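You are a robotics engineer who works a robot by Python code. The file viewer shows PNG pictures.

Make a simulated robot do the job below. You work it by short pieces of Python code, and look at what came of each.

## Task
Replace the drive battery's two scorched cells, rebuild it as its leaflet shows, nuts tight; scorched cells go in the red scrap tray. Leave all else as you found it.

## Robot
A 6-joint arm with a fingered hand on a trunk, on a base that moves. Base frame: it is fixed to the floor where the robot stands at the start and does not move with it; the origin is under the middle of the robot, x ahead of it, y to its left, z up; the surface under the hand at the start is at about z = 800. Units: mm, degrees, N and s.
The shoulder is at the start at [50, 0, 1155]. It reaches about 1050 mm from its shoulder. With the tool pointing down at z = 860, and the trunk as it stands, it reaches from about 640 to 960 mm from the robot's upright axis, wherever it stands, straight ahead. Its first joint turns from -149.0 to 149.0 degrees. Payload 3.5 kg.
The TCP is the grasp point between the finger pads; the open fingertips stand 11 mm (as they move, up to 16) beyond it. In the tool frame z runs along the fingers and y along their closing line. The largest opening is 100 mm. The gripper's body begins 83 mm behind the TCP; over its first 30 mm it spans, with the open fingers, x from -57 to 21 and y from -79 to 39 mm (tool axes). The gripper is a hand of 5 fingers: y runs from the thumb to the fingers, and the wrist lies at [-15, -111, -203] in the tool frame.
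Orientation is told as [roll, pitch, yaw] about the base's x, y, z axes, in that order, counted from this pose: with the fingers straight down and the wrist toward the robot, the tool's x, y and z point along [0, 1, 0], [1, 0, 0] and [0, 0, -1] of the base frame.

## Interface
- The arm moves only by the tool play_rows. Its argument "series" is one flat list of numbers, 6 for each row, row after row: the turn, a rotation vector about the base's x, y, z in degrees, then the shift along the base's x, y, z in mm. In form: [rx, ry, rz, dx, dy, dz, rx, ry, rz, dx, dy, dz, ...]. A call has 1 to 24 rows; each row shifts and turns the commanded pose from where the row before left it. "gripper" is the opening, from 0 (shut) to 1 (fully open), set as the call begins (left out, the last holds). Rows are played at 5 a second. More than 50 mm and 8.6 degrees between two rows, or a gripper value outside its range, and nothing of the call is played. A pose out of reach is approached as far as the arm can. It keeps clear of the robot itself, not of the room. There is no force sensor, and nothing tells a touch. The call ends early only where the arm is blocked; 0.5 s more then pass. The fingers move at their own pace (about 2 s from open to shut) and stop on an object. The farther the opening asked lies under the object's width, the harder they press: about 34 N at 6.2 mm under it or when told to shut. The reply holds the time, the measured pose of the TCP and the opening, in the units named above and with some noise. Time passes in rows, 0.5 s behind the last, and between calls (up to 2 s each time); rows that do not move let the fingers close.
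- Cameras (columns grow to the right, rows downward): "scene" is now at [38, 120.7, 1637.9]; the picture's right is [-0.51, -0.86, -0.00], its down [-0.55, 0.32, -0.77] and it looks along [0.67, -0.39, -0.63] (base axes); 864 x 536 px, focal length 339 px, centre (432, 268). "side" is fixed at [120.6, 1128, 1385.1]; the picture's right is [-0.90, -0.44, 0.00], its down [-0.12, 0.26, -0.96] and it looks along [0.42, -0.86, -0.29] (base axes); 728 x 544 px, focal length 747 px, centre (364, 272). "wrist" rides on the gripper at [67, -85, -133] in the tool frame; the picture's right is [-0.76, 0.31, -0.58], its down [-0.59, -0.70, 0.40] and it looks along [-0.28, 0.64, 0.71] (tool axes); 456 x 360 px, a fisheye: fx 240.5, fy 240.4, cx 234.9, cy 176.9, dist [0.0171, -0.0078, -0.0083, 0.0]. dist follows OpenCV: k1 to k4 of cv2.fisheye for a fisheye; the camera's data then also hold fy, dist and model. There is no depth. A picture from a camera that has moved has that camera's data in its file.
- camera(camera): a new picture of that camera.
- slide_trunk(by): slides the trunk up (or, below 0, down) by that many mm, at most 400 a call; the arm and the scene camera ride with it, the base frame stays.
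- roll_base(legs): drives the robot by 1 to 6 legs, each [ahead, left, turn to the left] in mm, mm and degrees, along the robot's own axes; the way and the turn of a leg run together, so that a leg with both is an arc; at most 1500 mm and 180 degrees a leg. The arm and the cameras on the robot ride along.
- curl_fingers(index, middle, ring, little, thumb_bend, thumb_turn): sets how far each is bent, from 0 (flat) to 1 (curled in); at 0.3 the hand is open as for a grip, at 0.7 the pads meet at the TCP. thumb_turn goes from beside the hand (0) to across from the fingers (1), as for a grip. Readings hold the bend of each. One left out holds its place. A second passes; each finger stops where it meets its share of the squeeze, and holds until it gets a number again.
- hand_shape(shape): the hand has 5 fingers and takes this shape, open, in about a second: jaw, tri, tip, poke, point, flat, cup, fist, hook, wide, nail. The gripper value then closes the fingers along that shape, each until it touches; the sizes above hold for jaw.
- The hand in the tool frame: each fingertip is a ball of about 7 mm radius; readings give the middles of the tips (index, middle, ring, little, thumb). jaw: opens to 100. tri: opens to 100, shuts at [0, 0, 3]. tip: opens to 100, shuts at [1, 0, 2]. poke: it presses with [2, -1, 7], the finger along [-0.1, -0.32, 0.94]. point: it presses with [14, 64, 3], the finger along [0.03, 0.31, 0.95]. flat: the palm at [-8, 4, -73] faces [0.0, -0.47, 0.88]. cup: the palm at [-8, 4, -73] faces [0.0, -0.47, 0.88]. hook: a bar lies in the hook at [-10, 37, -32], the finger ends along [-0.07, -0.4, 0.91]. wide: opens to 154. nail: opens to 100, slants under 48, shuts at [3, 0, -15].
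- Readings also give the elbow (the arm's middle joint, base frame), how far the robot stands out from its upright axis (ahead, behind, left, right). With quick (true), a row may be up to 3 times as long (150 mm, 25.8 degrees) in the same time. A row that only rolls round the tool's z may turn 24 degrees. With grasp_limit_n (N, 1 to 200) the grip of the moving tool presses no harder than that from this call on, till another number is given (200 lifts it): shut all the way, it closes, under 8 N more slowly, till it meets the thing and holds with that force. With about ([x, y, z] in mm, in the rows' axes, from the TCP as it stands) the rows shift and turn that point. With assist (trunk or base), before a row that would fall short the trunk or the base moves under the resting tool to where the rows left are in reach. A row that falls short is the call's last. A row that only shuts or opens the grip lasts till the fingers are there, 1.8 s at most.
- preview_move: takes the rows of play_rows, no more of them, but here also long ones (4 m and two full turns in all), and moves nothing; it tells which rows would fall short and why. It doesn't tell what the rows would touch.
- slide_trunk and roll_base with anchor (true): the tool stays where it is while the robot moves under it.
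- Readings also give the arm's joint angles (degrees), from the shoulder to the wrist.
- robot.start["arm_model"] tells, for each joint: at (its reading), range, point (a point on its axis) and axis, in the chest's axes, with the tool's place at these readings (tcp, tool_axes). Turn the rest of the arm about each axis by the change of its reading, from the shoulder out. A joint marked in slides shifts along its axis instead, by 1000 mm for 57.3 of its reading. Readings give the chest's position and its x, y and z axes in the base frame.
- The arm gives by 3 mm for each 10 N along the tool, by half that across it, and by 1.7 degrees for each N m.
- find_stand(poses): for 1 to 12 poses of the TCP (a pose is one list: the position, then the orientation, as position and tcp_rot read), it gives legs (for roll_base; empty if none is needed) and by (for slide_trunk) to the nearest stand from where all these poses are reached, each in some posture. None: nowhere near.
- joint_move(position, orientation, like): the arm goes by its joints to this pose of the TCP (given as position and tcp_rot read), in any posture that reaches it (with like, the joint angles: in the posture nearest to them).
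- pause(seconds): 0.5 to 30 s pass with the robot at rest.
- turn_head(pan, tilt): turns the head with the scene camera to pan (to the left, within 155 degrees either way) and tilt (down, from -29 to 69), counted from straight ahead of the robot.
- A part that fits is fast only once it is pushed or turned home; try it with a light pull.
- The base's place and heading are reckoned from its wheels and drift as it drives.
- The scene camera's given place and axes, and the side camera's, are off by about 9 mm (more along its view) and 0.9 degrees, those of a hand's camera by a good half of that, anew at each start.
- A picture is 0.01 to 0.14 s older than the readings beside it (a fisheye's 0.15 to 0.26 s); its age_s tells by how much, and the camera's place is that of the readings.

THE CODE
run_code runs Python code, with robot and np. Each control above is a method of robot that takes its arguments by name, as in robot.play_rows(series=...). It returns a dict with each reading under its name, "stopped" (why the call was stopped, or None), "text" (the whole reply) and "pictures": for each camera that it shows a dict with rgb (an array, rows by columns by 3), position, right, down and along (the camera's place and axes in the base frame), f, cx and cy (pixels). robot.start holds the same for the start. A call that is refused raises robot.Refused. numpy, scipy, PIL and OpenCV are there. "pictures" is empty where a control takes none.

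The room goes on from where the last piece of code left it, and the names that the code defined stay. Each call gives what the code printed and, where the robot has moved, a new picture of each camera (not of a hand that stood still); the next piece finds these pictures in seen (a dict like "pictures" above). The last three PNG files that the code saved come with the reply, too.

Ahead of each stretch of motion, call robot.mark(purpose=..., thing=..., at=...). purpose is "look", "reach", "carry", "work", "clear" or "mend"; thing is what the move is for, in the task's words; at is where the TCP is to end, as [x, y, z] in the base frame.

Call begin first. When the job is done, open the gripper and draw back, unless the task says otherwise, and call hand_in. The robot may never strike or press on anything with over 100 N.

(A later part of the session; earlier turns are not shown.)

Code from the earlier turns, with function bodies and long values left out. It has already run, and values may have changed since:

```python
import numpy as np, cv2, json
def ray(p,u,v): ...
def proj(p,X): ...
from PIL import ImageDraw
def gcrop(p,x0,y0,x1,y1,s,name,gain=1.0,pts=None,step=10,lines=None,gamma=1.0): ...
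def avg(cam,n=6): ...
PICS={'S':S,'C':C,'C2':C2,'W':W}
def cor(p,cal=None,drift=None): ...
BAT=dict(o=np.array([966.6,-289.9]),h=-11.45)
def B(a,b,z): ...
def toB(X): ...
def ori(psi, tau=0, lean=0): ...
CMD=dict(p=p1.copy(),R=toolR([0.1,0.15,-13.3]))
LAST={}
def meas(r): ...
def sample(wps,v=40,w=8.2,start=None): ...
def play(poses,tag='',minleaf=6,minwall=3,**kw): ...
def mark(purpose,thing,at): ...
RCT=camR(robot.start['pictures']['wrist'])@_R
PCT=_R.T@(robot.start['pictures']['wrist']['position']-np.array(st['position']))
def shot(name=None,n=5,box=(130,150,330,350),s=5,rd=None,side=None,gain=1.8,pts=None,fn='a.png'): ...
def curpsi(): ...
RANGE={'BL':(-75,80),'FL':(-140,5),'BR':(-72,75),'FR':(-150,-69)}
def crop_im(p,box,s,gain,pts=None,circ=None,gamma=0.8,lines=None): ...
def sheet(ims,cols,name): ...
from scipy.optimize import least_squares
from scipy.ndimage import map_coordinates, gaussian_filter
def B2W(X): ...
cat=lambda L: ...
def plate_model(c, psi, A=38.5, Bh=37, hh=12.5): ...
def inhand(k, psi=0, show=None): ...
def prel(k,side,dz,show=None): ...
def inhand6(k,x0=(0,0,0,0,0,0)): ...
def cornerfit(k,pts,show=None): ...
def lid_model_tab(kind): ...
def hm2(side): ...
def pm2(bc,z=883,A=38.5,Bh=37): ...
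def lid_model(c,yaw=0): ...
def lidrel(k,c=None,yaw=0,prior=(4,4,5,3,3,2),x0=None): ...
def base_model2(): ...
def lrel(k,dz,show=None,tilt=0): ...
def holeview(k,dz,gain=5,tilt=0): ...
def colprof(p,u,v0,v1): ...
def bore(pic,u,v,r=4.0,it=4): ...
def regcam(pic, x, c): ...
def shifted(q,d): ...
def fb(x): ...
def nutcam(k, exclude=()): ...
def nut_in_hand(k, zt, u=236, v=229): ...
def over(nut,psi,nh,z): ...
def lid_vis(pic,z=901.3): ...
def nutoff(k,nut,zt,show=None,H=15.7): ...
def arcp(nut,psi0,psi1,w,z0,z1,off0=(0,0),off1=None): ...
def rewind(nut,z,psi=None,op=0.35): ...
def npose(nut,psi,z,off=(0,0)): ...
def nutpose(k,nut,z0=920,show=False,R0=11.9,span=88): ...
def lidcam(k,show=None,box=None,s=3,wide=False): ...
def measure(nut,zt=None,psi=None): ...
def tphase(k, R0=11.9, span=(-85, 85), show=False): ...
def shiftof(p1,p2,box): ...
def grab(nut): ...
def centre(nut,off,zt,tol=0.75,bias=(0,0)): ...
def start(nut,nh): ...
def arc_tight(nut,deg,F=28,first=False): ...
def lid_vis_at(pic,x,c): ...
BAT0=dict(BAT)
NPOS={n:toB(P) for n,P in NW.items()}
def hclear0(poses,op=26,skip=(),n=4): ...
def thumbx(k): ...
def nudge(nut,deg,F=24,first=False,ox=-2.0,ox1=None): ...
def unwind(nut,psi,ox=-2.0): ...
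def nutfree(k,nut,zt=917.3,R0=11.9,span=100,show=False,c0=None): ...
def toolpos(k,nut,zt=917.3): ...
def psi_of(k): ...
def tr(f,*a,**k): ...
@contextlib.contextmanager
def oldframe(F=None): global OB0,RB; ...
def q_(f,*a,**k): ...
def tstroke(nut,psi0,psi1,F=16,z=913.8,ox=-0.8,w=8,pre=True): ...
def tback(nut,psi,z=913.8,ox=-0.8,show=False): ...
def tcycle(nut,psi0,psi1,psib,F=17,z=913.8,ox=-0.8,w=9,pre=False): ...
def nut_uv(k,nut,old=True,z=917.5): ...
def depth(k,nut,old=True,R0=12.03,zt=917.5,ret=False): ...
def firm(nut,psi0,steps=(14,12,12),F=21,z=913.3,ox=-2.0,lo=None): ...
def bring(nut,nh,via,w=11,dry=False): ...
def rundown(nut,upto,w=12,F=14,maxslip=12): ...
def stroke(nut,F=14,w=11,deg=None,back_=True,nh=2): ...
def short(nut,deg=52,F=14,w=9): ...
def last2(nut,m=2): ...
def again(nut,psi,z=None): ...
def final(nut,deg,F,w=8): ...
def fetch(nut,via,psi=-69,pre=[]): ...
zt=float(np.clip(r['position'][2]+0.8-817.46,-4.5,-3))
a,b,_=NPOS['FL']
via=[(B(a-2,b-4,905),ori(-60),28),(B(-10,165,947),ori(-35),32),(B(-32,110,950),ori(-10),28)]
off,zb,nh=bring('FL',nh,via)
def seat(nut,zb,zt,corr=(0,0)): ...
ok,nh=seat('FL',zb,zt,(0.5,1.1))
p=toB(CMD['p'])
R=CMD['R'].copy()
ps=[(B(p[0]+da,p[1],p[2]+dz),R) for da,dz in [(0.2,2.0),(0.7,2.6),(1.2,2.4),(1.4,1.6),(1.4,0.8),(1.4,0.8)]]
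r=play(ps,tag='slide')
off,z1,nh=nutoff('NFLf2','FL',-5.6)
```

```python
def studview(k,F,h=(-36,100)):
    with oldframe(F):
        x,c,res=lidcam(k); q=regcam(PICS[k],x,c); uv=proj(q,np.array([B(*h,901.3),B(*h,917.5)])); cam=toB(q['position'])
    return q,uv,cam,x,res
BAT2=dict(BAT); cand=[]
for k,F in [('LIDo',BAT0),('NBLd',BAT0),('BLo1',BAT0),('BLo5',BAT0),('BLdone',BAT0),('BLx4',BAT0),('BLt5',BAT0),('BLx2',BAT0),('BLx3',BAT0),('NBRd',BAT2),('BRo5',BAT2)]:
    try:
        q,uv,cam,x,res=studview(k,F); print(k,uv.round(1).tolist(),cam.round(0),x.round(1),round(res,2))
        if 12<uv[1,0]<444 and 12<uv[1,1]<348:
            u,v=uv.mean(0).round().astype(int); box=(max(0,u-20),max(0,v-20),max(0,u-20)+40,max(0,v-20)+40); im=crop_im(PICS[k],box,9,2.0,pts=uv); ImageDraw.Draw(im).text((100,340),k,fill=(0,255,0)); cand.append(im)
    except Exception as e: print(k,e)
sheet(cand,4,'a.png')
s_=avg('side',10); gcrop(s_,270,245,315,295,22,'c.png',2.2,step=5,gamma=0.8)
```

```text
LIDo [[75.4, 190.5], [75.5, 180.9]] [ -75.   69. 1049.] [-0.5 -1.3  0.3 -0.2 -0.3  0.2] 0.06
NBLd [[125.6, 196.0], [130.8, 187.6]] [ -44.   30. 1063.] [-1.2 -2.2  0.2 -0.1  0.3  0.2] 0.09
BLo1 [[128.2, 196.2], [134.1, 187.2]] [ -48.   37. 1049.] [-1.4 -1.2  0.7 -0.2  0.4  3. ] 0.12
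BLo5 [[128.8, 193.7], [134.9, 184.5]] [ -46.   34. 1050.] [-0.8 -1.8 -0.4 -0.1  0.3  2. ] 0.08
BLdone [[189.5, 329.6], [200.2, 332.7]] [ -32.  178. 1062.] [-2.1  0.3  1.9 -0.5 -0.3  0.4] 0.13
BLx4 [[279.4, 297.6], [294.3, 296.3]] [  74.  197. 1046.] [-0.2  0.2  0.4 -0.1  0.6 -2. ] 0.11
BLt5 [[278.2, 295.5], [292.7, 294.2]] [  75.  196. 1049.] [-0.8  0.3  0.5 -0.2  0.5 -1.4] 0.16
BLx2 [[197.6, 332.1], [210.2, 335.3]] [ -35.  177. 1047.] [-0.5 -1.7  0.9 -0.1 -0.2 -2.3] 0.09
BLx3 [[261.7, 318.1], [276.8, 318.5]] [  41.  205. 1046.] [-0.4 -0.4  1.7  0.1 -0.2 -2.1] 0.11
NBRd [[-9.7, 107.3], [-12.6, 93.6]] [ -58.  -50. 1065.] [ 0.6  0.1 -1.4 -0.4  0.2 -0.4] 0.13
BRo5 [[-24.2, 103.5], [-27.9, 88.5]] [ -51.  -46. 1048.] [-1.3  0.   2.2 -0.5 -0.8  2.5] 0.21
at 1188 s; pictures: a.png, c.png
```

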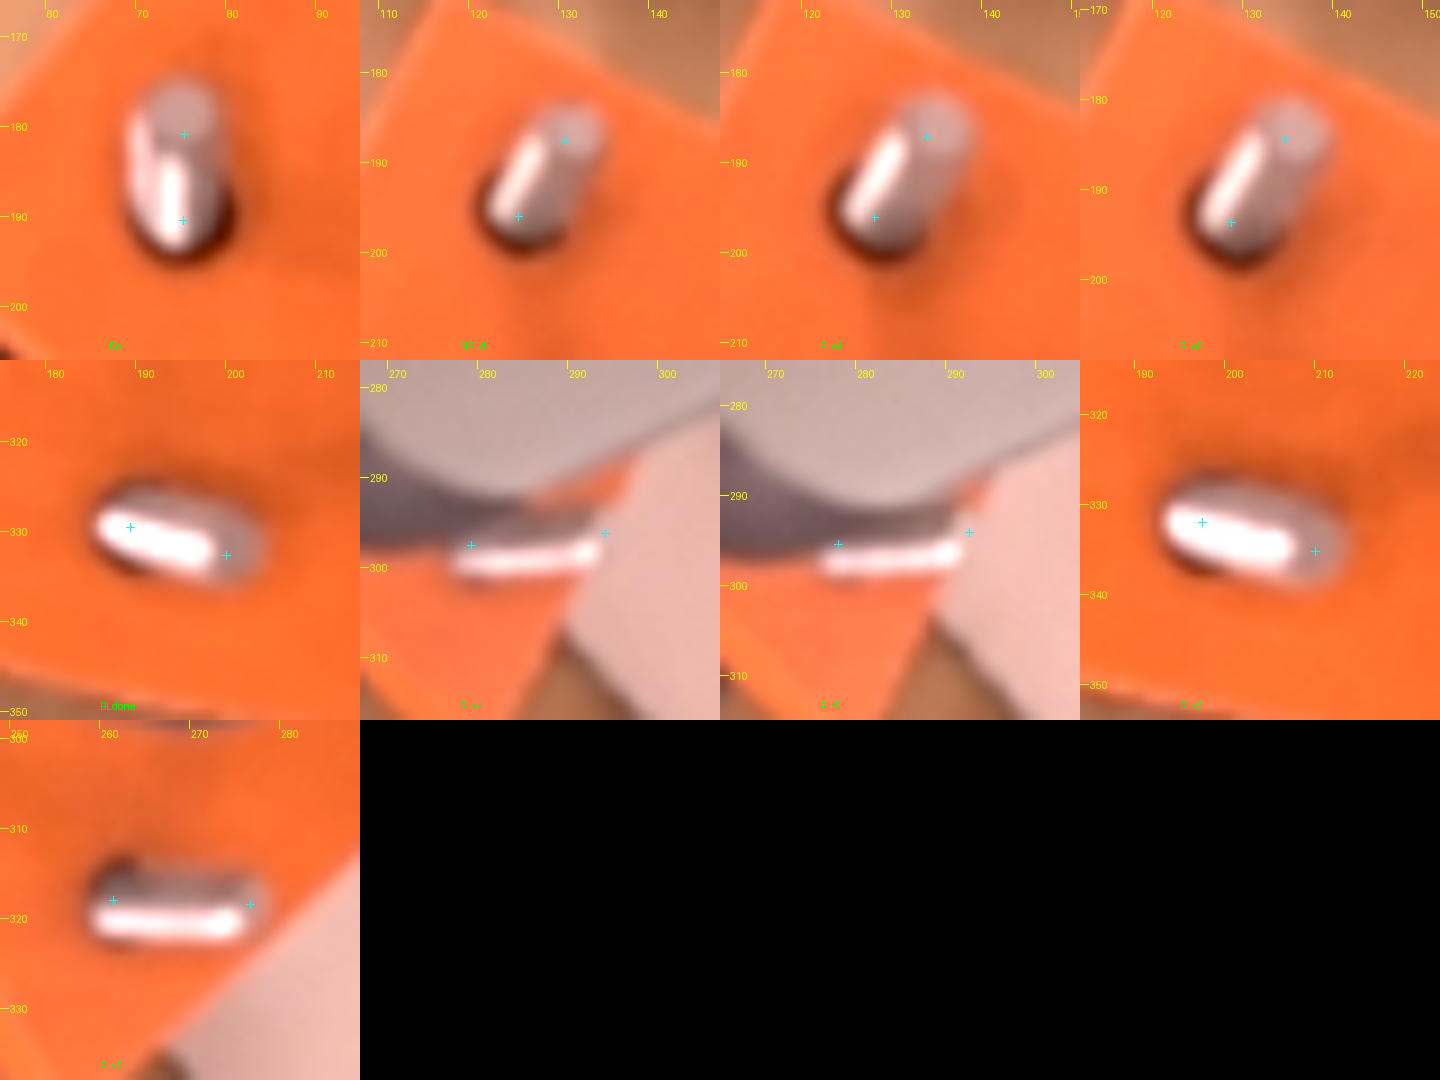

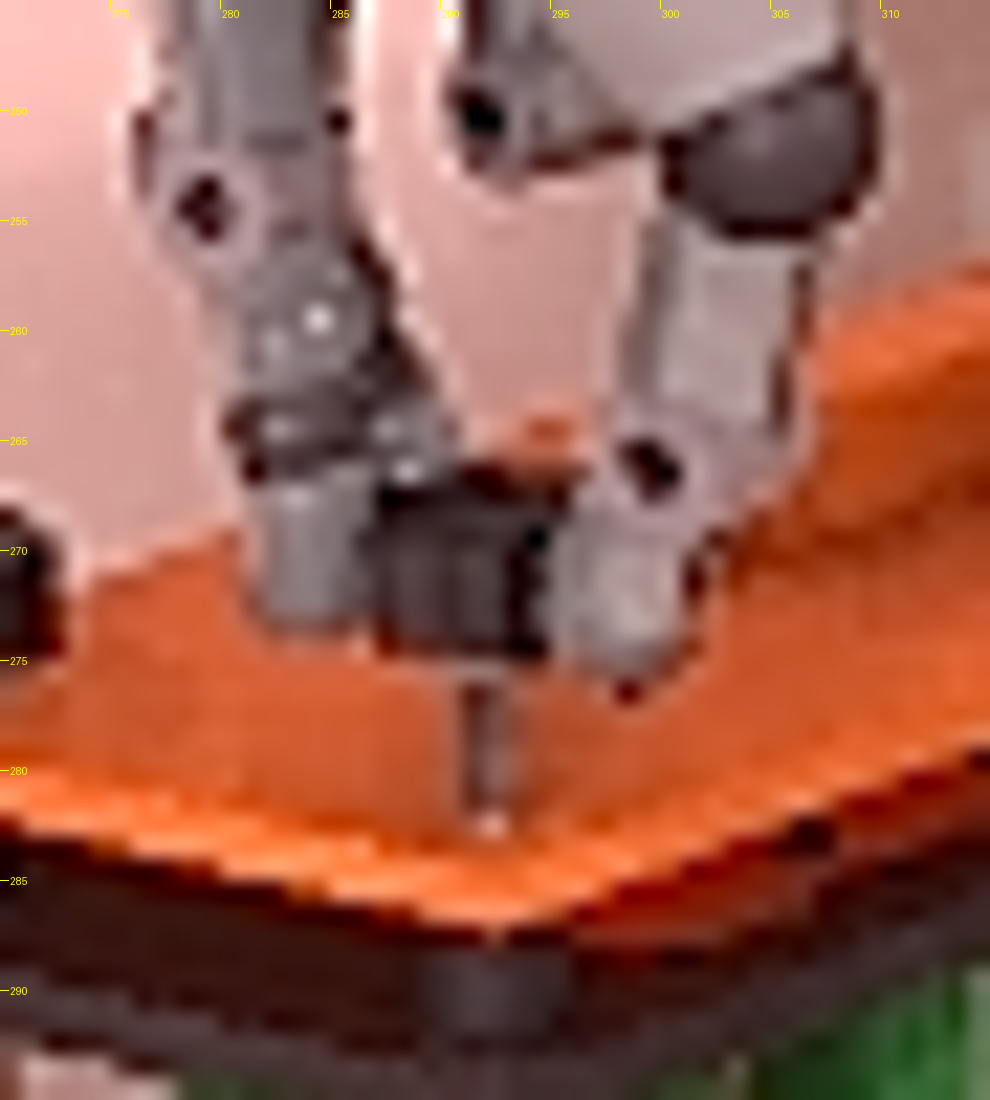

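```python
obs={'LIDo':(75.3,178.6),'NBLd':(131.6,186.5),'BLo1':(135.3,186.2),'BLo5':(136,183.7),'BLdone':(200.5,332),'BLx2':(209.5,335.3),'BLx3':(275,318.7)}
qs={k:studview(k,BAT0)[0] for k in obs}
with oldframe():
    sol=least_squares(lambda y:np.concatenate([proj(qs[k],B(*y))-np.array(v) for k,v in obs.items()]),[-36,100,917.5]); print(sol.x.round(2),sol.fun.round(1))
def bpz(q,uv,z):
    o=np.array(q['position']); d=ray(q,*uv)[1]; return toB(o+d*(z-o[2])/d[2])
ims=[]
for k in ['NFLf','NFLf2']:
    x,c,res=lidcam(k); q=regcam(PICS[k],x,c); cb,con=bore(PICS[k],238,229,4); top=bpz(q,cb,sol.x[2]+15.7); print(k,'bore',top.round(2),'vs stud',(top[:2]-sol.x[:2]).round(2))
    ph=(tphase(k)[0]-5)%60; t=np.radians(np.arange(0,360,6)); r_=12.03+1.0*np.cos(6*(t-np.radians(ph)))
    P=np.vstack([np.c_[top[0]+r_*np.cos(t),top[1]+r_*np.sin(t),np.full(len(t),z)] for z in (top[2],top[2]-15.7)]+[np.c_[sol.x[0]+3*np.cos(t),sol.x[1]+3*np.sin(t),np.full(len(t),901.3)][::3]])
    uv=proj(q,B2W(P)); box=(200,205,262,255); im=crop_im(PICS[k],box,13,2.6); d=ImageDraw.Draw(im)
    for u,v in uv: a,b=(u-box[0])*13,(v-box[1])*13; d.ellipse([a-1.5,b-1.5,a+1.5,b+1.5],fill=(0,255,255))
    ims.append(im)
sheet(ims,2,'a.png')
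```

```text
[-35.57 100.75 917.81] [-0.3  0.7  0.4  0.3  0.   0.1  0.1 -0.1 -0.9 -0.   0.  -0.9  1.3 -0.1]
NFLf bore [-36.54  99.77 933.51] vs stud [-0.97 -0.98]
NFLf2 bore [-36.23  99.72 933.51] vs stud [-0.66 -1.03]
at 1188 s; pictures: a.png
```

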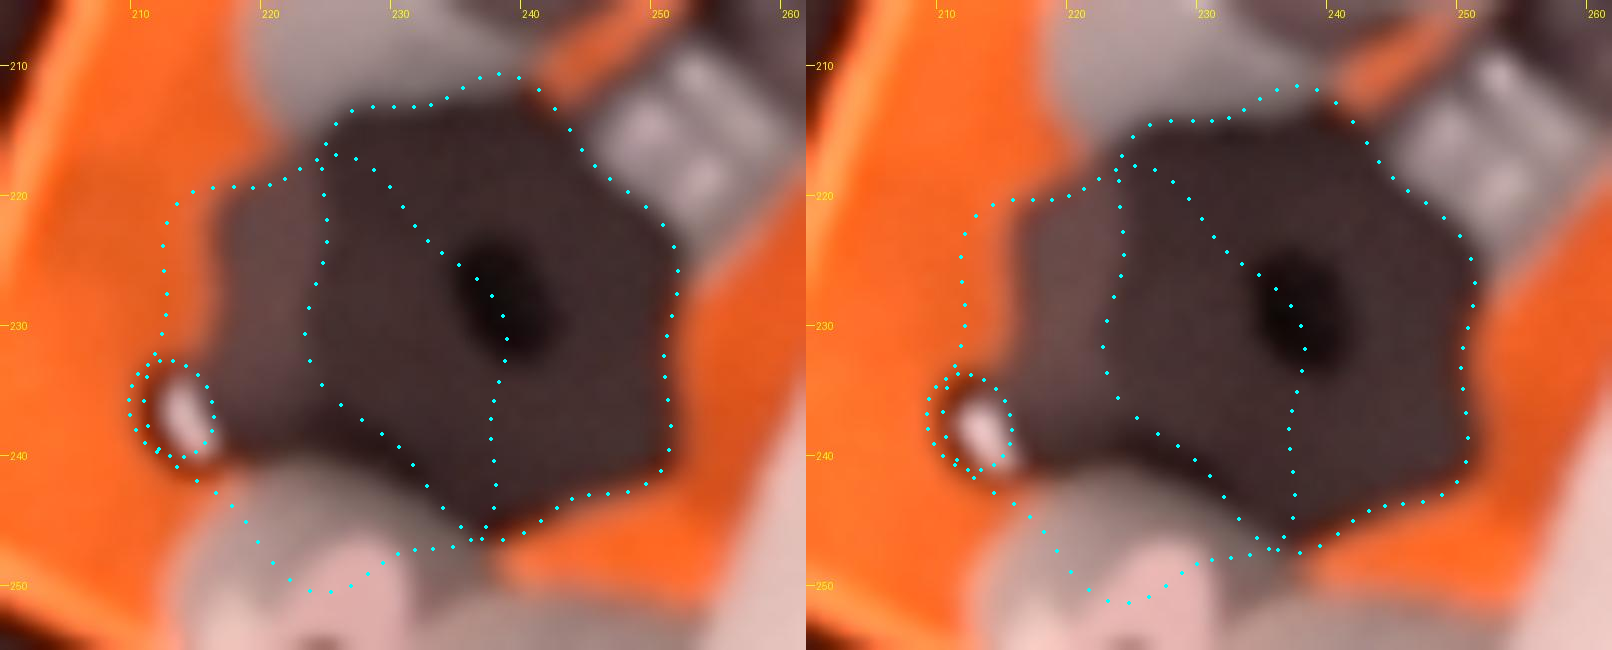

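```python
def toolcam(k):
    p=dict(PICS[k]); P0=B(0,0,900); R=ori(0); p['position']=P0+R@PCT; p['right'],p['down'],p['along']=RCT@R.T; return cor(p)
def rim(k,z,th,cen,ph=None,amp=1.0,R0=12.03):
    # outline fit in the hand's frame (a = tool y, b = tool x), at height 900 - tool z
    q=toolcam(k); o=np.array(q['position']); g=np.sqrt(PICS[k]['rgb'].astype(float)[...,0]); rs=np.arange(9.0,15.01,0.1); cen=np.r_[cen,z]
    for it in range(5):
        P=cen+np.stack([np.cos(th)[:,None]*rs,np.sin(th)[:,None]*rs,np.zeros((len(th),len(rs)))],-1); uv=proj(q,B2W(P.reshape(-1,3))).reshape(len(th),len(rs),2)-0.5
        pr=map_coordinates(g,[uv[...,1],uv[...,0]],order=3); gr=gaussian_filter(np.gradient(pr,axis=1),(0,2.5)); i=gr.argmax(1); ok=(i>2)&(i<len(rs)-3)&(gr.max(1)>0.08); D0=P[np.arange(len(th)),i][ok][:,:2]
        def f(y):
            D=D0-y[:2]; a=np.arctan2(D[:,1],D[:,0]); p_=y[2] if ph is None else ph
            return np.r_[(np.hypot(*D.T)-R0-amp*np.cos(6*(a-np.radians(p_))))/0.15,(y[2]-17)/100]
        y=least_squares(f,np.r_[cen[:2],17 if it==0 else y[2]],loss='soft_l1').x; cen=np.r_[y[:2],z]
    return y,int(ok.sum()),np.median(np.abs(f(y)))*0.15
cb=toB(toolcam('NFLc')['position']); near=np.arctan2(cb[1],cb[0]); print(np.degrees(near))
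for k,zt_ in [('NFLc',-4.2),('NFLd',-4.2),('NFLf',-5.2),('NFLf2',-4.6)]:
    nh_=q_(nut_in_hand,k,zt_)[0]; c=np.array([nh_[1],nh_[0]])
    yt,n1,r1=rim(k,900-zt_,near+np.pi+np.radians(np.linspace(15,110,50)),c); 
    yt2,n3,r3=rim(k,900-zt_,near+np.pi+np.radians(np.linspace(-110,-15,50)),c); 
    ph=tphase(k)[0]
    yb,n2,r2=rim(k,900-zt_-12,near+np.radians(np.linspace(-75,0,50)),c,ph=ph)
    print(k,'bore',c.round(2),'phase',round(ph,1),'top',yt.round(2),n1,round(r1,2),yt2.round(2),n3,round(r3,2),'low rim - bore',(yb[:2]-c).round(2),n2,round(r2,2))
sheet([crop_im(PICS[x],(205,205,260,255),9,2.6) for x in ['NFLc','NFLd','NFLf','NFLf2']],4,'a.png')
```

```text
140.32224530820278
NFLc bore [ 0.13 -0.58] phase 15.7 top [-0.58  0.63  3.41] 25 0.18 [-0.02 -0.16 16.52] 50 0.08 low rim - bore [-0.12 -0.19] 46 0.08
NFLd bore [ 0.07 -0.11] phase 15.0 top [-0.36 -0.23  6.88] 49 0.17 [-0.05  0.07 17.16] 50 0.14 low rim - bore [ 0.24 -0.62] 50 0.09
NFLf bore [ 0.26 -0.59] phase 17.5 top [-0.03 -0.86 10.14] 48 0.23 [ 0.36 -0.92 18.35] 50 0.06 low rim - bore [ 0.35 -0.85] 48 0.11
NFLf2 bore [-0.31 -0.66] phase 18.2 top [-0.55 -1.23  9.05] 48 0.19 [-0.15 -0.98 18.75] 50 0.15 low rim - bore [ 0.49 -0.9 ] 45 0.07
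at 1188 s; pictures: a.png
```

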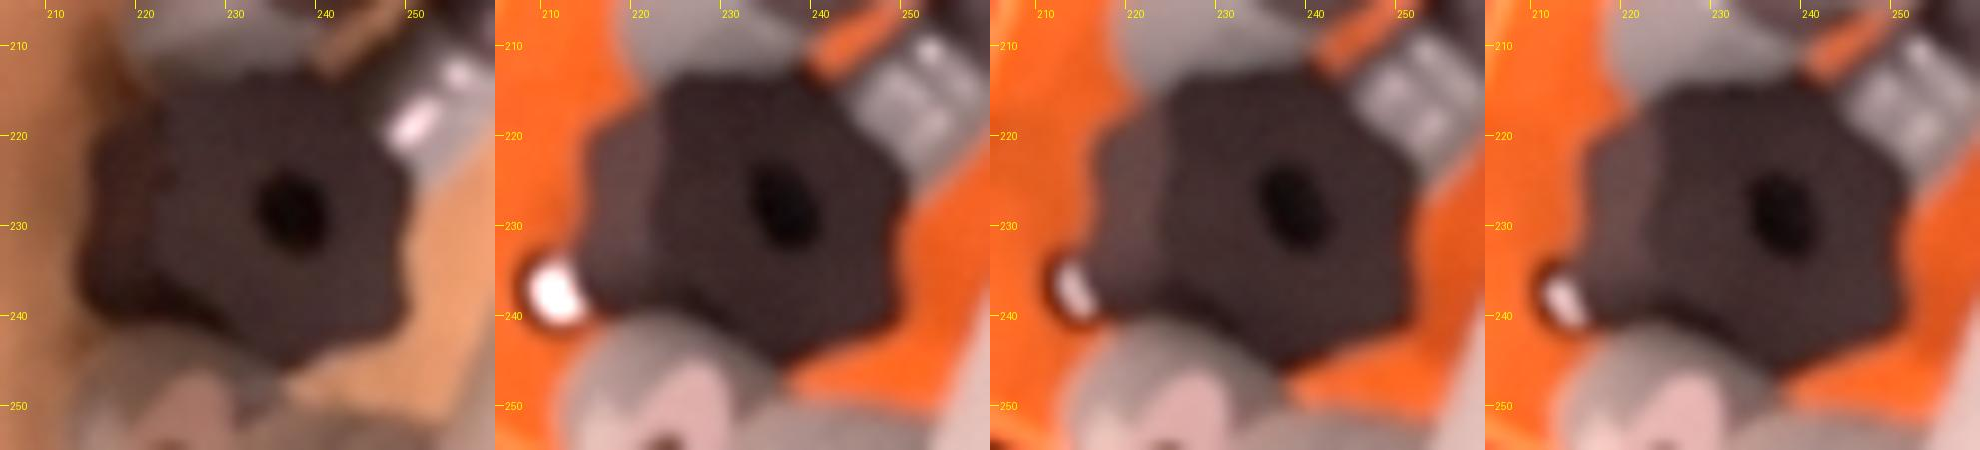

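```python
STUD_FL=sol.x.copy()
def nutvs(k,zt_):
    x,c,res=lidcam(k); q=regcam(PICS[k],x,c); nh_=q_(nut_in_hand,k,zt_)[0]; p,R=meas(PICS[k]['rd']); ztop=toB(p)[2]-x[2]-zt_
    cbp,con=bore(PICS[k],238,229,4); top=bpz(q,cbp,ztop); c_=np.array([nh_[1],nh_[0]]); ph=tphase(k)[0]
    yb,n2,r2=rim(k,900-zt_-12,near+np.radians(np.linspace(-75,0,50)),c_,ph=ph); tl=(yb[:2]-c_-[0.1,-0.38])*15.7/12
    psi=np.radians(curpsi()); tl=np.array([[np.cos(psi),-np.sin(psi)],[np.sin(psi),np.cos(psi)]])@tl
    e=top[:2]+tl-STUD_FL[:2]; print(k,'lid',x.round(1),'in tool',nh_.round(1),'top',top.round(1),'tilt',tl.round(2),'bottom vs stud',e.round(2),'z',round(ztop-15.7,1)); return e,ztop-15.7
nutvs('NFLd',-4.2); nutvs('NFLf2',-4.6)
p=toB(CMD['p']); R=CMD['R'].copy()
ps=[(B(p[0]+da,p[1]+db,p[2]+dz),R) for da,db,dz in [(0,0.3,2.5),(0,1.0,4.5),(0,1.9,5),(0,1.9,4.6),(0,1.9,4.6)]]
r=play(ps,tag='lift'); shot('NFLe',box=None,n=8); e,zb=nutvs('NFLe',-4.4); print(r['fingertips'])
sheet([crop_im(PICS[x],(200,205,260,255),9,2.6) for x in ['NFLd','NFLf2','NFLe']],3,'a.png')
```

```text
NFLd lid [ 0.7  2.3 -0.1  0.2  0.2 -0.4] in tool [-0.1  0.1 -4.2] top [-36.3  99.  936. ] tilt [ 0.15 -0.33] bottom vs stud [-0.62 -2.04] z 920.3
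NFLf2 lid [ 0.9  2.6  0.   0.1  0.1 -0.4] in tool [-0.7 -0.3 -4.6] top [-36.2  99.7 933.5] tilt [ 0.45 -0.73] bottom vs stud [-0.18 -1.78] z 917.8
lift t 1189.3 B [-34.8 104.7 931.8] err [-0.6  1.   1.2] rot [-0.3 -0.1  0.1] open 16.9 chest 1214.3 
NFLe lid [-0.2  2.1  1.3  0.2  0.2 -0.4] in tool [-0.2 -0.8 -4.4] top [-35.5 102.5 934.9] tilt [-0.01 -0.35] bottom vs stud [0.04 1.43] z 919.2
[[8.8, 13.5, 3.8], [-8.8, 14.6, 2.8], [-22.3, -18.8, -54.3], [-32.0, -16.9, -62.3], [0.3, -18.1, 1.6]]
at 1189 s; pictures: scene, wrist, side, a.png
```

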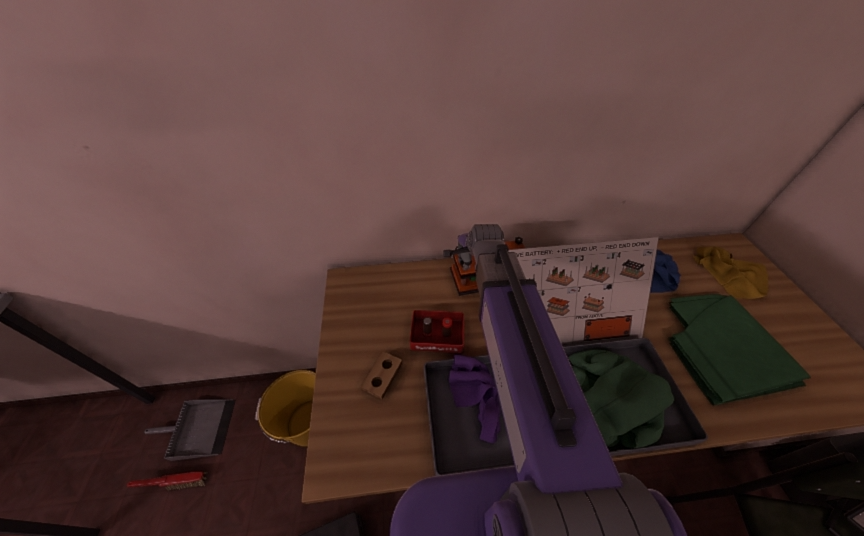

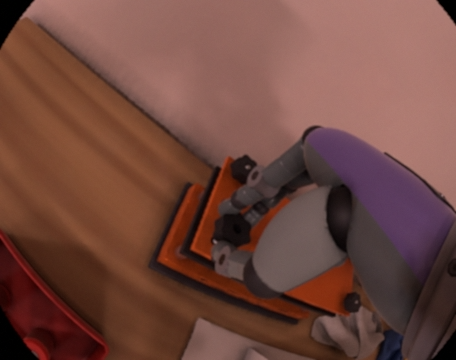

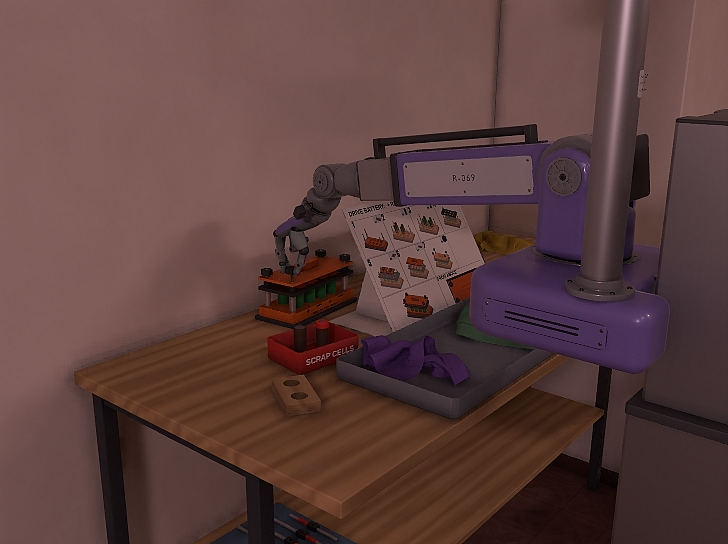

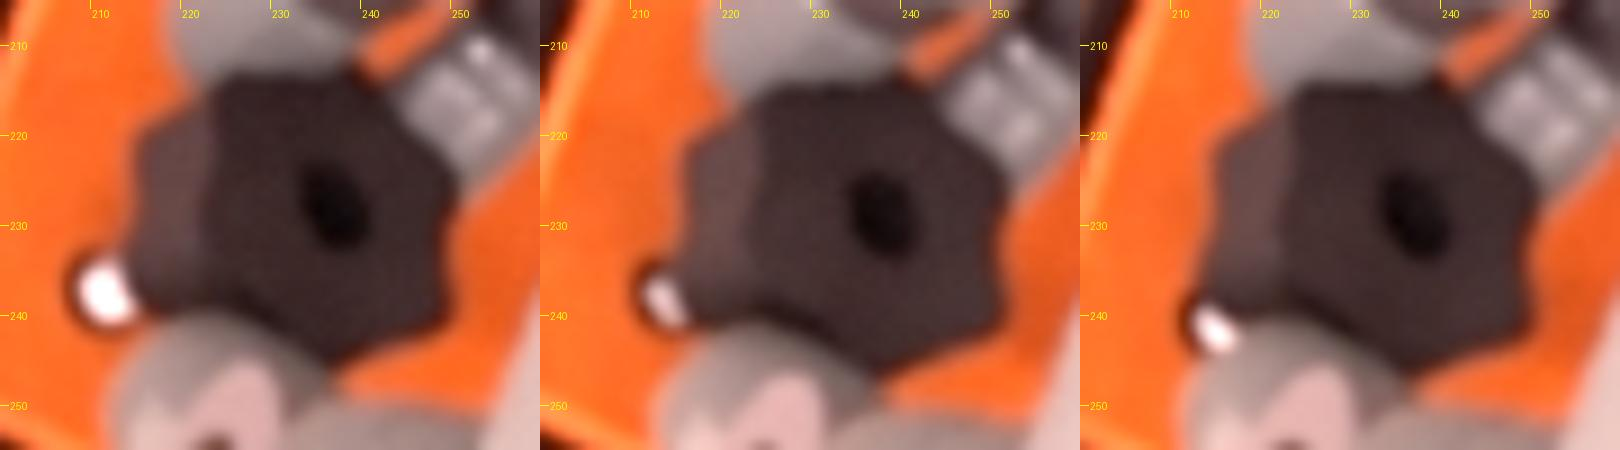

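```python
for i in range(3):
    if np.hypot(*e)<0.65: break
    p=toB(CMD['p']); R=CMD['R'].copy(); g=0.9
    r=play([(B(p[0]-e[0]*g*f,p[1]-e[1]*g*f,p[2]),R) for f in (0.5,1,1,1)],tag='shift'); shot('NFLe',box=None,n=8); e,zb=nutvs('NFLe',-4.4)
ks=['NFLe']
if np.hypot(*e)<0.8:
    p=toB(CMD['p']); ps=[(B(p[0],p[1],p[2]-d),R) for d in (0.8,2,3.5,5,5.5,5.5)]
    r=play(ps,tag='down'); shot('NFLf',box=None,n=6); e1,z1=nutvs('NFLf',-4.4); ks.append('NFLf')
sheet([crop_im(PICS[x],(200,205,260,255),9,2.6) for x in ks],3,'a.png')
```

```text
shift t 1190.2 B [-35.  103.7 930.8] err [-0.7  1.4  0.2] rot [-0.3 -0.1  0.1] open 16.8 chest 1214.3 
NFLe lid [ 0.3  2.4  1.   0.2  0.1 -0.4] in tool [-0.8 -1.1 -4.4] top [-36.4 100.7 934.2] tilt [ 0.42 -0.66] bottom vs stud [-0.44 -0.71] z 918.5
shift t 1191.1 B [-34.4 103.3 931. ] err [-0.6  0.3  0.4] rot [-0.3 -0.1  0.1] open 16.8 chest 1214.3 
NFLe lid [ 0.4  2.4  0.8  0.2  0.2 -0.5] in tool [-0.8 -1.1 -4.4] top [-36.1 100.2 934.6] tilt [ 0.39 -0.66] bottom vs stud [-0.12 -1.16] z 918.9
shift t 1192.2 B [-33.1 104.  930.7] err [ 0.7 -0.   0.1] rot [-0.3 -0.1  0.1] open 16.8 chest 1214.3 
NFLe lid [ 0.9  2.1  0.9  0.1  0.3 -0.5] in tool [-0.8 -1.1 -4.4] top [-35.3 101.3 934.2] tilt [ 0.45 -0.62] bottom vs stud [ 0.77 -0.12] z 918.5
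down t 1193.5 B [-34.3 103.9 928. ] err [-0.6 -0.1  2.9] rot [-0.3 -0.3  0.2] open 16.9 chest 1214.4 
NFLf lid [ 0.   1.8  0.4  0.2  0.2 -0.3] in tool [-0.5 -0.4 -4.4] top [-34.9 101.8 932. ] tilt [ 0.14 -1.14] bottom vs stud [ 0.85 -0.1 ] z 916.3
at 1194 s; pictures: scene, wrist, side, a.png
```

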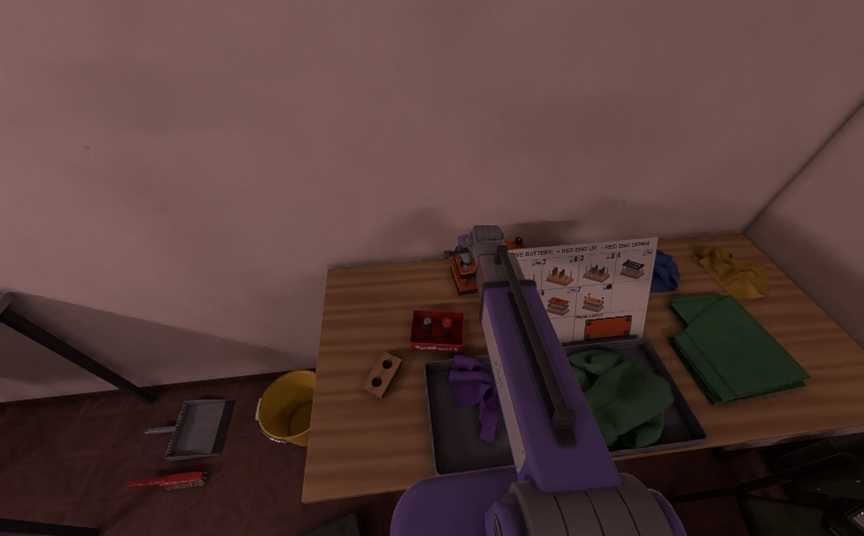

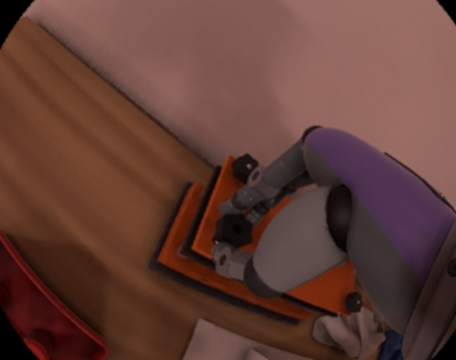

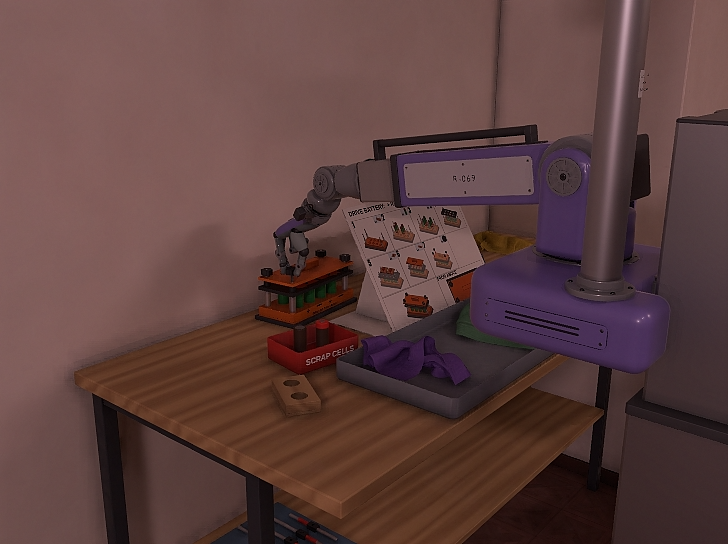

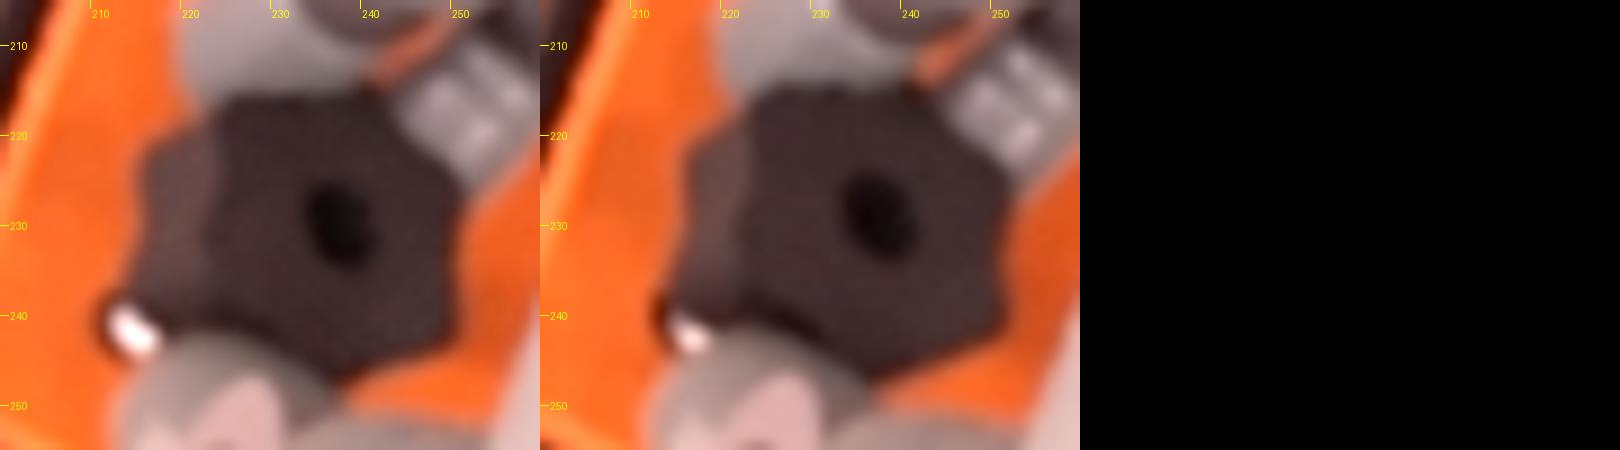

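```python
s2=avg('side',16); PICS['SDFLf']=s2
shot('NFLf3',box=None,n=14); nutvs('NFLf3',-4.4); print(LAST['fingertips'])
a=crop_im(s_,(276,256,308,290),18,2.2); b=crop_im(s2,(276,256,308,290),18,2.2); sheet([a,b],2,'c.png')
sheet([crop_im(PICS[x],(200,205,260,255),8,2.6) for x in ['NBRd','NBRf','NBRg','NFLd','NFLf2','NFLf3']],3,'a.png')
for k in ['NBLd','NBLe','NBLf','NFRd','NFRe','NFRf','NFRg','NBRd','NBRf','NBRg']:
    rd=PICS[k]['rd']; print(k,rd['position'][2],bore(PICS[k],237,228,4)[0].round(1),rd['fingertips'][0],rd['fingertips'][1],rd['fingertips'][4])
```

```text
NFLf3 lid [-0.   1.8  0.5  0.2  0.2 -0.3] in tool [-0.5 -0.4 -4.4] top [-34.9 101.8 931.9] tilt [ 0.2  -1.12] bottom vs stud [ 0.9  -0.11] z 916.2
[[7.2, 12.6, 4.6], [-9.5, 14.3, 3.1], [-22.3, -18.8, -54.3], [-32.0, -16.9, -62.3], [0.5, -17.8, 1.5]]
NBLd 931.9 [236.2 226.3] [9.0, 16.2, 4.6] [-9.2, 13.9, 4.9] [0.7, -17.0, 2.5]
NBLe 924.2 [236.  226.6] [9.0, 16.2, 4.6] [-9.2, 14.4, 2.8] [0.7, -17.0, 2.5]
NBLf 917.5 [236.7 226.2] [9.0, 16.2, 4.6] [-9.2, 14.4, 2.8] [0.7, -17.0, 2.5]
NFRd 932.3 [237.8 227.9] [9.9, 15.1, 3.9] [-9.5, 14.4, 2.6] [0.0, -17.1, 1.5]
NFRe 932.2 [237.5 228.1] [9.9, 15.1, 3.9] [-8.7, 15.7, 2.8] [0.0, -17.1, 1.5]
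NFRf 925.2 [237.7 228.3] [9.9, 15.1, 3.9] [-7.6, 15.2, 3.3] [-1.2, -17.0, 1.7]
NFRg 918.3 [238.1 229.2] [9.9, 15.1, 3.9] [-8.3, 14.4, 2.3] [-0.3, -17.6, 3.1]
NBRd 931.8 [236.7 227.4] [9.4, 16.4, 3.9] [-9.2, 14.7, 3.6] [-1.0, -16.1, 2.7]
NBRf 927.1 [236.7 227.8] [9.4, 16.4, 3.9] [-9.2, 14.7, 3.6] [-1.0, -16.1, 2.7]
NBRg 918.5 [237.9 227.1] [9.4, 16.4, 3.9] [-8.7, 16.6, 3.6] [-1.1, -15.9, 2.5]
at 1194 s; pictures: c.png, a.png
```

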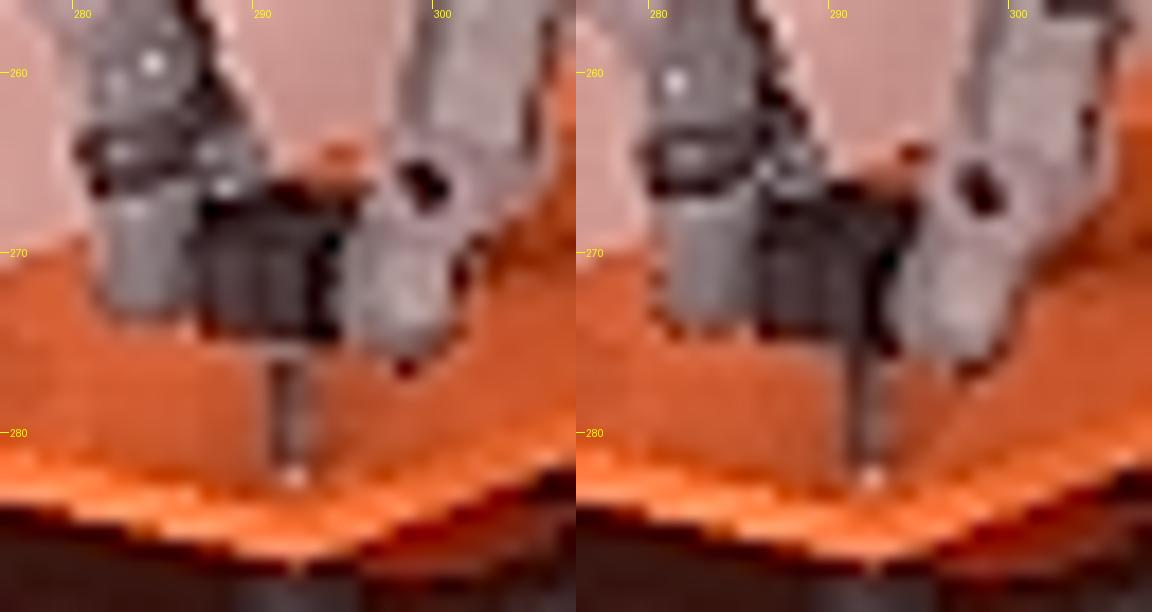

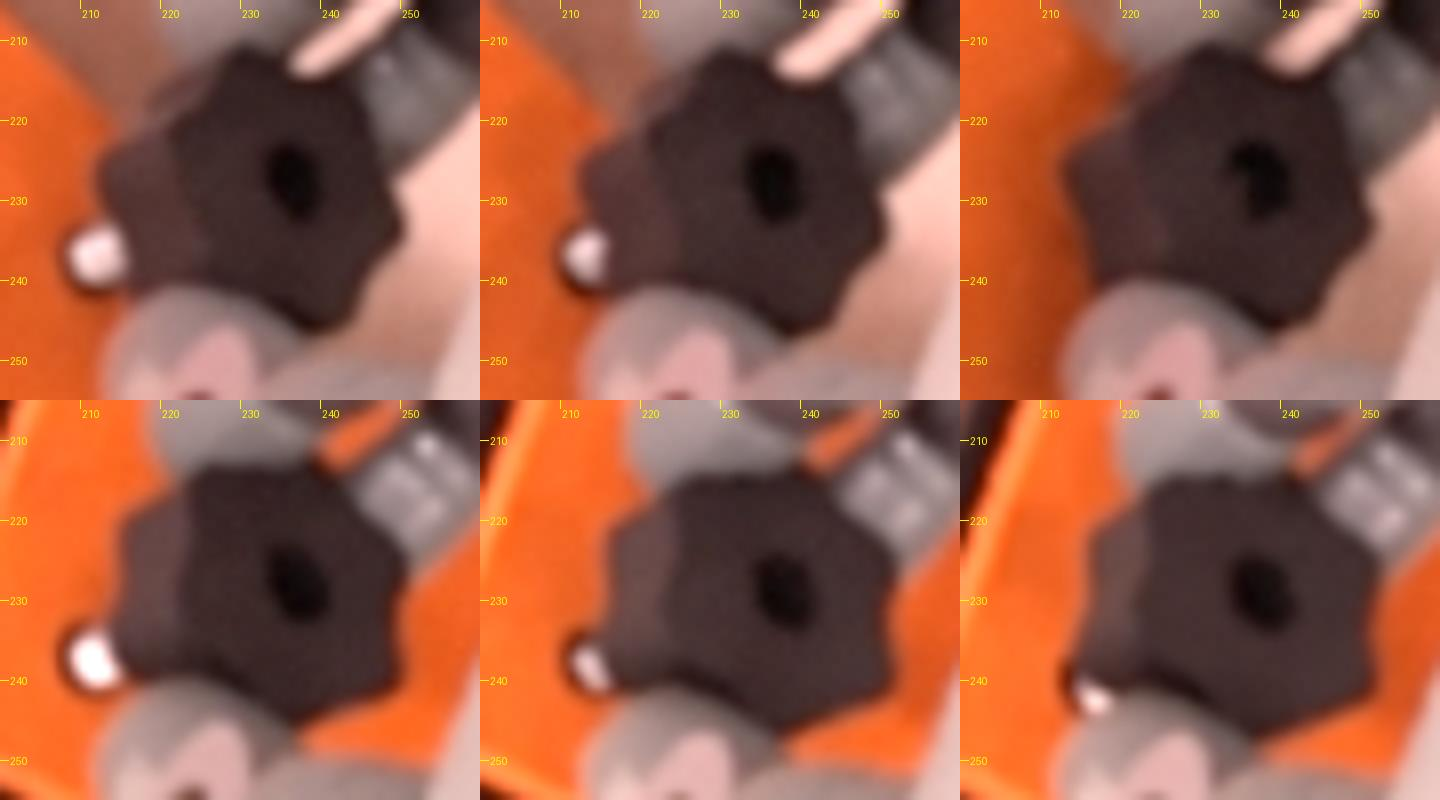

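```python
ZTF=-5.7
def nutvs(k,zt_,ztop=None):
    x,c,res=lidcam(k); q=regcam(PICS[k],x,c); nh_=q_(nut_in_hand,k,zt_)[0]; p,R=meas(PICS[k]['rd']); ztop=ztop or toB(p)[2]-x[2]-zt_
    cbp,con=bore(PICS[k],238,229,4); top=bpz(q,cbp,ztop); c_=np.array([nh_[1],nh_[0]]); ph=tphase(k)[0]
    yb,n2,r2=rim(k,900-zt_-12,near+np.radians(np.linspace(-75,0,50)),c_,ph=ph); tl=(yb[:2]-c_-[0.1,-0.38])*15.7/12
    al=tl@[0.77,-0.64]; tl=al*np.array([0.71,-0.70])
    e=top[:2]+tl-STUD_FL[:2]; print(k,'lid',x.round(1),'px',cbp.round(1),'top',top.round(1),'tilt',round(al,2),'bottom vs stud',e.round(2),'z',round(ztop-15.7,1))
    return e,ztop-15.7,q
e1,_,q=nutvs('NFLf2',-4.6,933.5); e2,_,q=nutvs('NFLf3',-5.9,933.5)
# other stud tips seen in the same picture, as a check of the registration
for nm,h in (('BL',(36,100)),('FR',(-36,-100))):
    u,v=proj(q,np.array([B(*h,917.8)]))[0]; a=PICS['NFLf3']['rgb'].astype(float).sum(2); u0,v0=int(u),int(v); w=a[v0-4:v0+5,u0-4:u0+5]; w=np.maximum(w-np.percentile(w,55),0); yy,xx=np.mgrid[-4:5,-4:5]
    uv=(u0+0.5+(w*xx).sum()/w.sum(),v0+0.5+(w*yy).sum()/w.sum()); print(nm,np.round(uv,1),(bpz(q,uv,917.8)[:2]-h).round(2))
p=toB(CMD['p']); R=CMD['R'].copy()
ps=[(B(p[0]+da,p[1]+db,p[2]+dz),R) for da,db,dz in [(0,0,2.2),(-0.2,-0.6,4.0),(-0.4,-1.3,4.2),(-0.4,-1.3,4.0),(-0.4,-1.3,4.0)]]
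r=play(ps,tag='lift'); shot('NFLe',box=None,n=8); e,zb,_=nutvs('NFLe',ZTF); print(r['fingertips'])
sheet([crop_im(PICS[x],(200,205,260,255),9,2.6) for x in ['NFLf2','NFLf3','NFLe']],3,'a.png')
```

```text
NFLf2 lid [ 0.9  2.6  0.   0.1  0.1 -0.4] px [237.9 229.1] top [-36.2  99.7 933.5] tilt 0.84 bottom vs stud [-0.06 -1.62] z 917.8
NFLf3 lid [-0.   1.8  0.5  0.2  0.2 -0.3] px [237.5 229.2] top [-35.8 102.7 933.5] tilt 1.16 bottom vs stud [0.6  1.11] z 917.8
BL [249.1 166.2] [ 0.09 -0.52]
FR [360.  303.1] [ 0.98 -5.19]
lift t 1194.6 B [-35.4 103.  929.7] err [-1.2  0.3  0.6] rot [-0.3 -0.1  0.2] open 16.7 chest 1214.3 
NFLe lid [-0.1  2.1  0.4  0.2  0.2 -0.3] px [237.5 230. ] top [-37.2 101.2 935. ] tilt 1.11 bottom vs stud [-0.87 -0.37] z 919.3
[[7.2, 12.6, 4.6], [-9.0, 15.1, 3.3], [-22.3, -18.8, -54.3], [-32.0, -16.9, -62.3], [0.5, -17.8, 1.5]]
at 1195 s; pictures: scene, wrist, side, a.png
```

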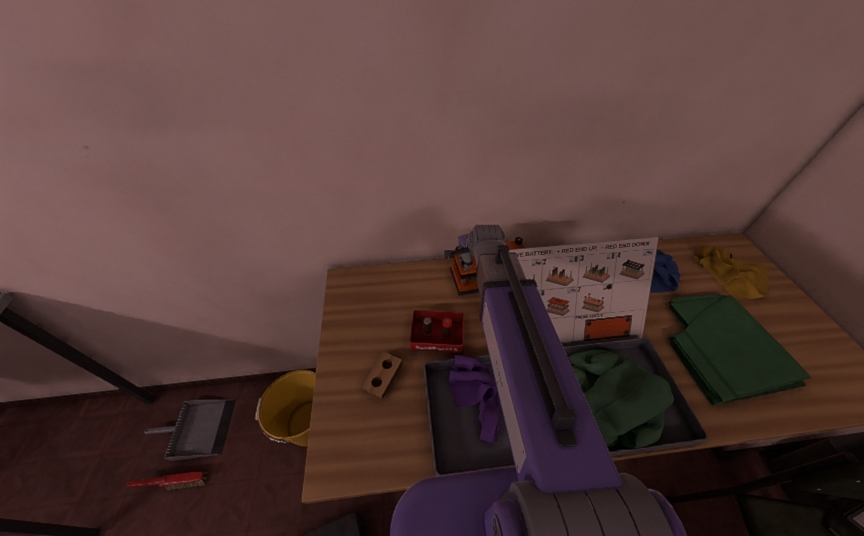

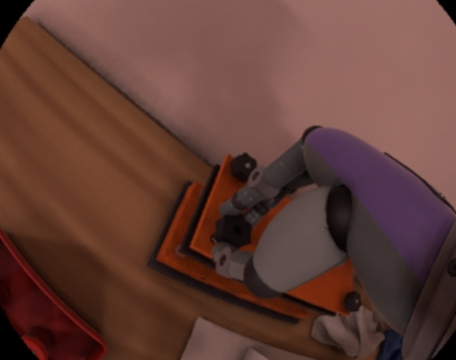

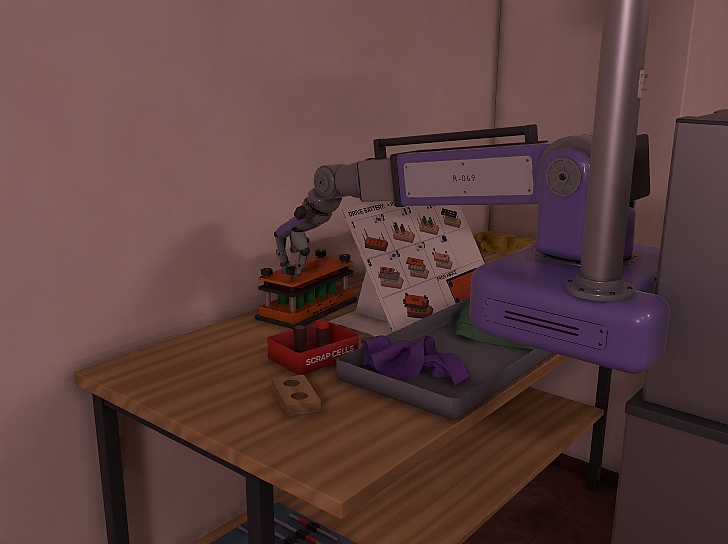

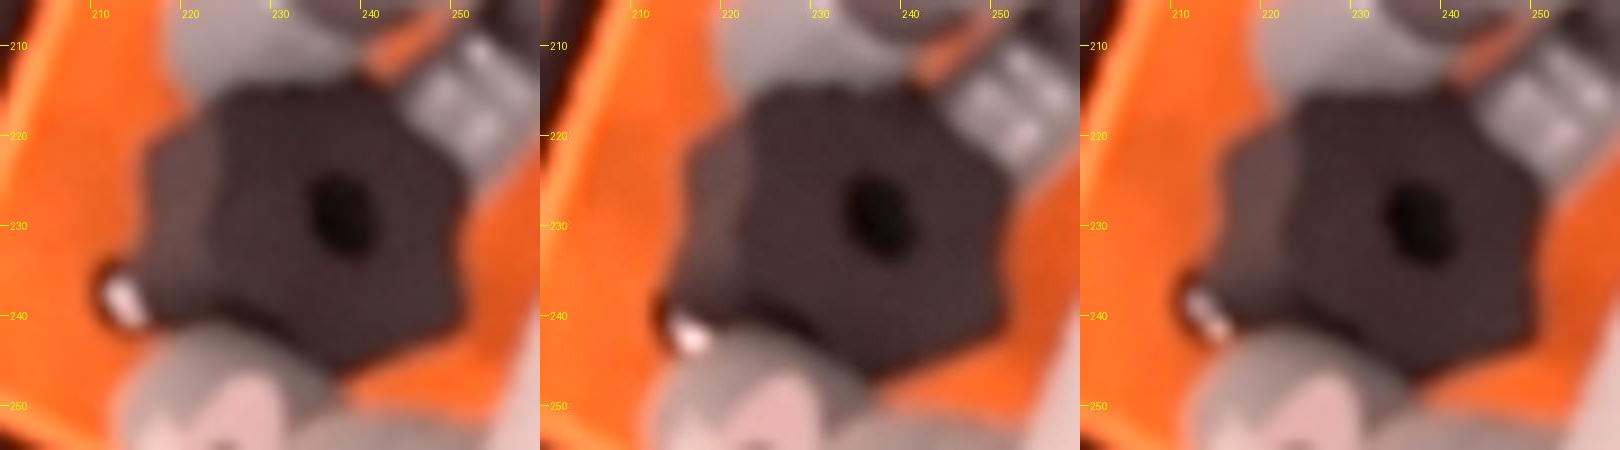

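```python
p=toB(CMD['p']); R=CMD['R'].copy()
r=play([(B(p[0]+0.7*f,p[1]+0.15*f,p[2]-0.3*f),R) for f in (0.6,1,1)],tag='shift'); shot('NFLe',box=None,n=8); e,zb,_=nutvs('NFLe',ZTF)
ks=['NFLe']
if np.hypot(*(e-[0.1,-0.15]))<0.6:
    p=toB(CMD['p']); ps=[(B(p[0],p[1],p[2]-d),R) for d in (0.7,1.7,2.7,3.7,4.2,4.2)]
    r=play(ps,tag='down'); shot('NFLf',box=None,n=6); e1,z1,_=nutvs('NFLf',ZTF); ks.append('NFLf'); print(r['fingertips'])
sheet([crop_im(PICS[x],(200,205,260,255),9,2.6) for x in ks],3,'a.png')
```

```text
shift t 1195.3 B [-33.9 103.8 929.6] err [-0.4  0.9  0.8] rot [-0.3 -0.1  0.1] open 17.0 chest 1214.3 
NFLe lid [ 1.   3.1  0.6  0.2  0.3 -0.4] px [237.5 230. ] top [-36.7 100.8 934.7] tilt 1.03 bottom vs stud [-0.39 -0.68] z 919.0
at 1195 s; pictures: scene, wrist, side, a.png
```

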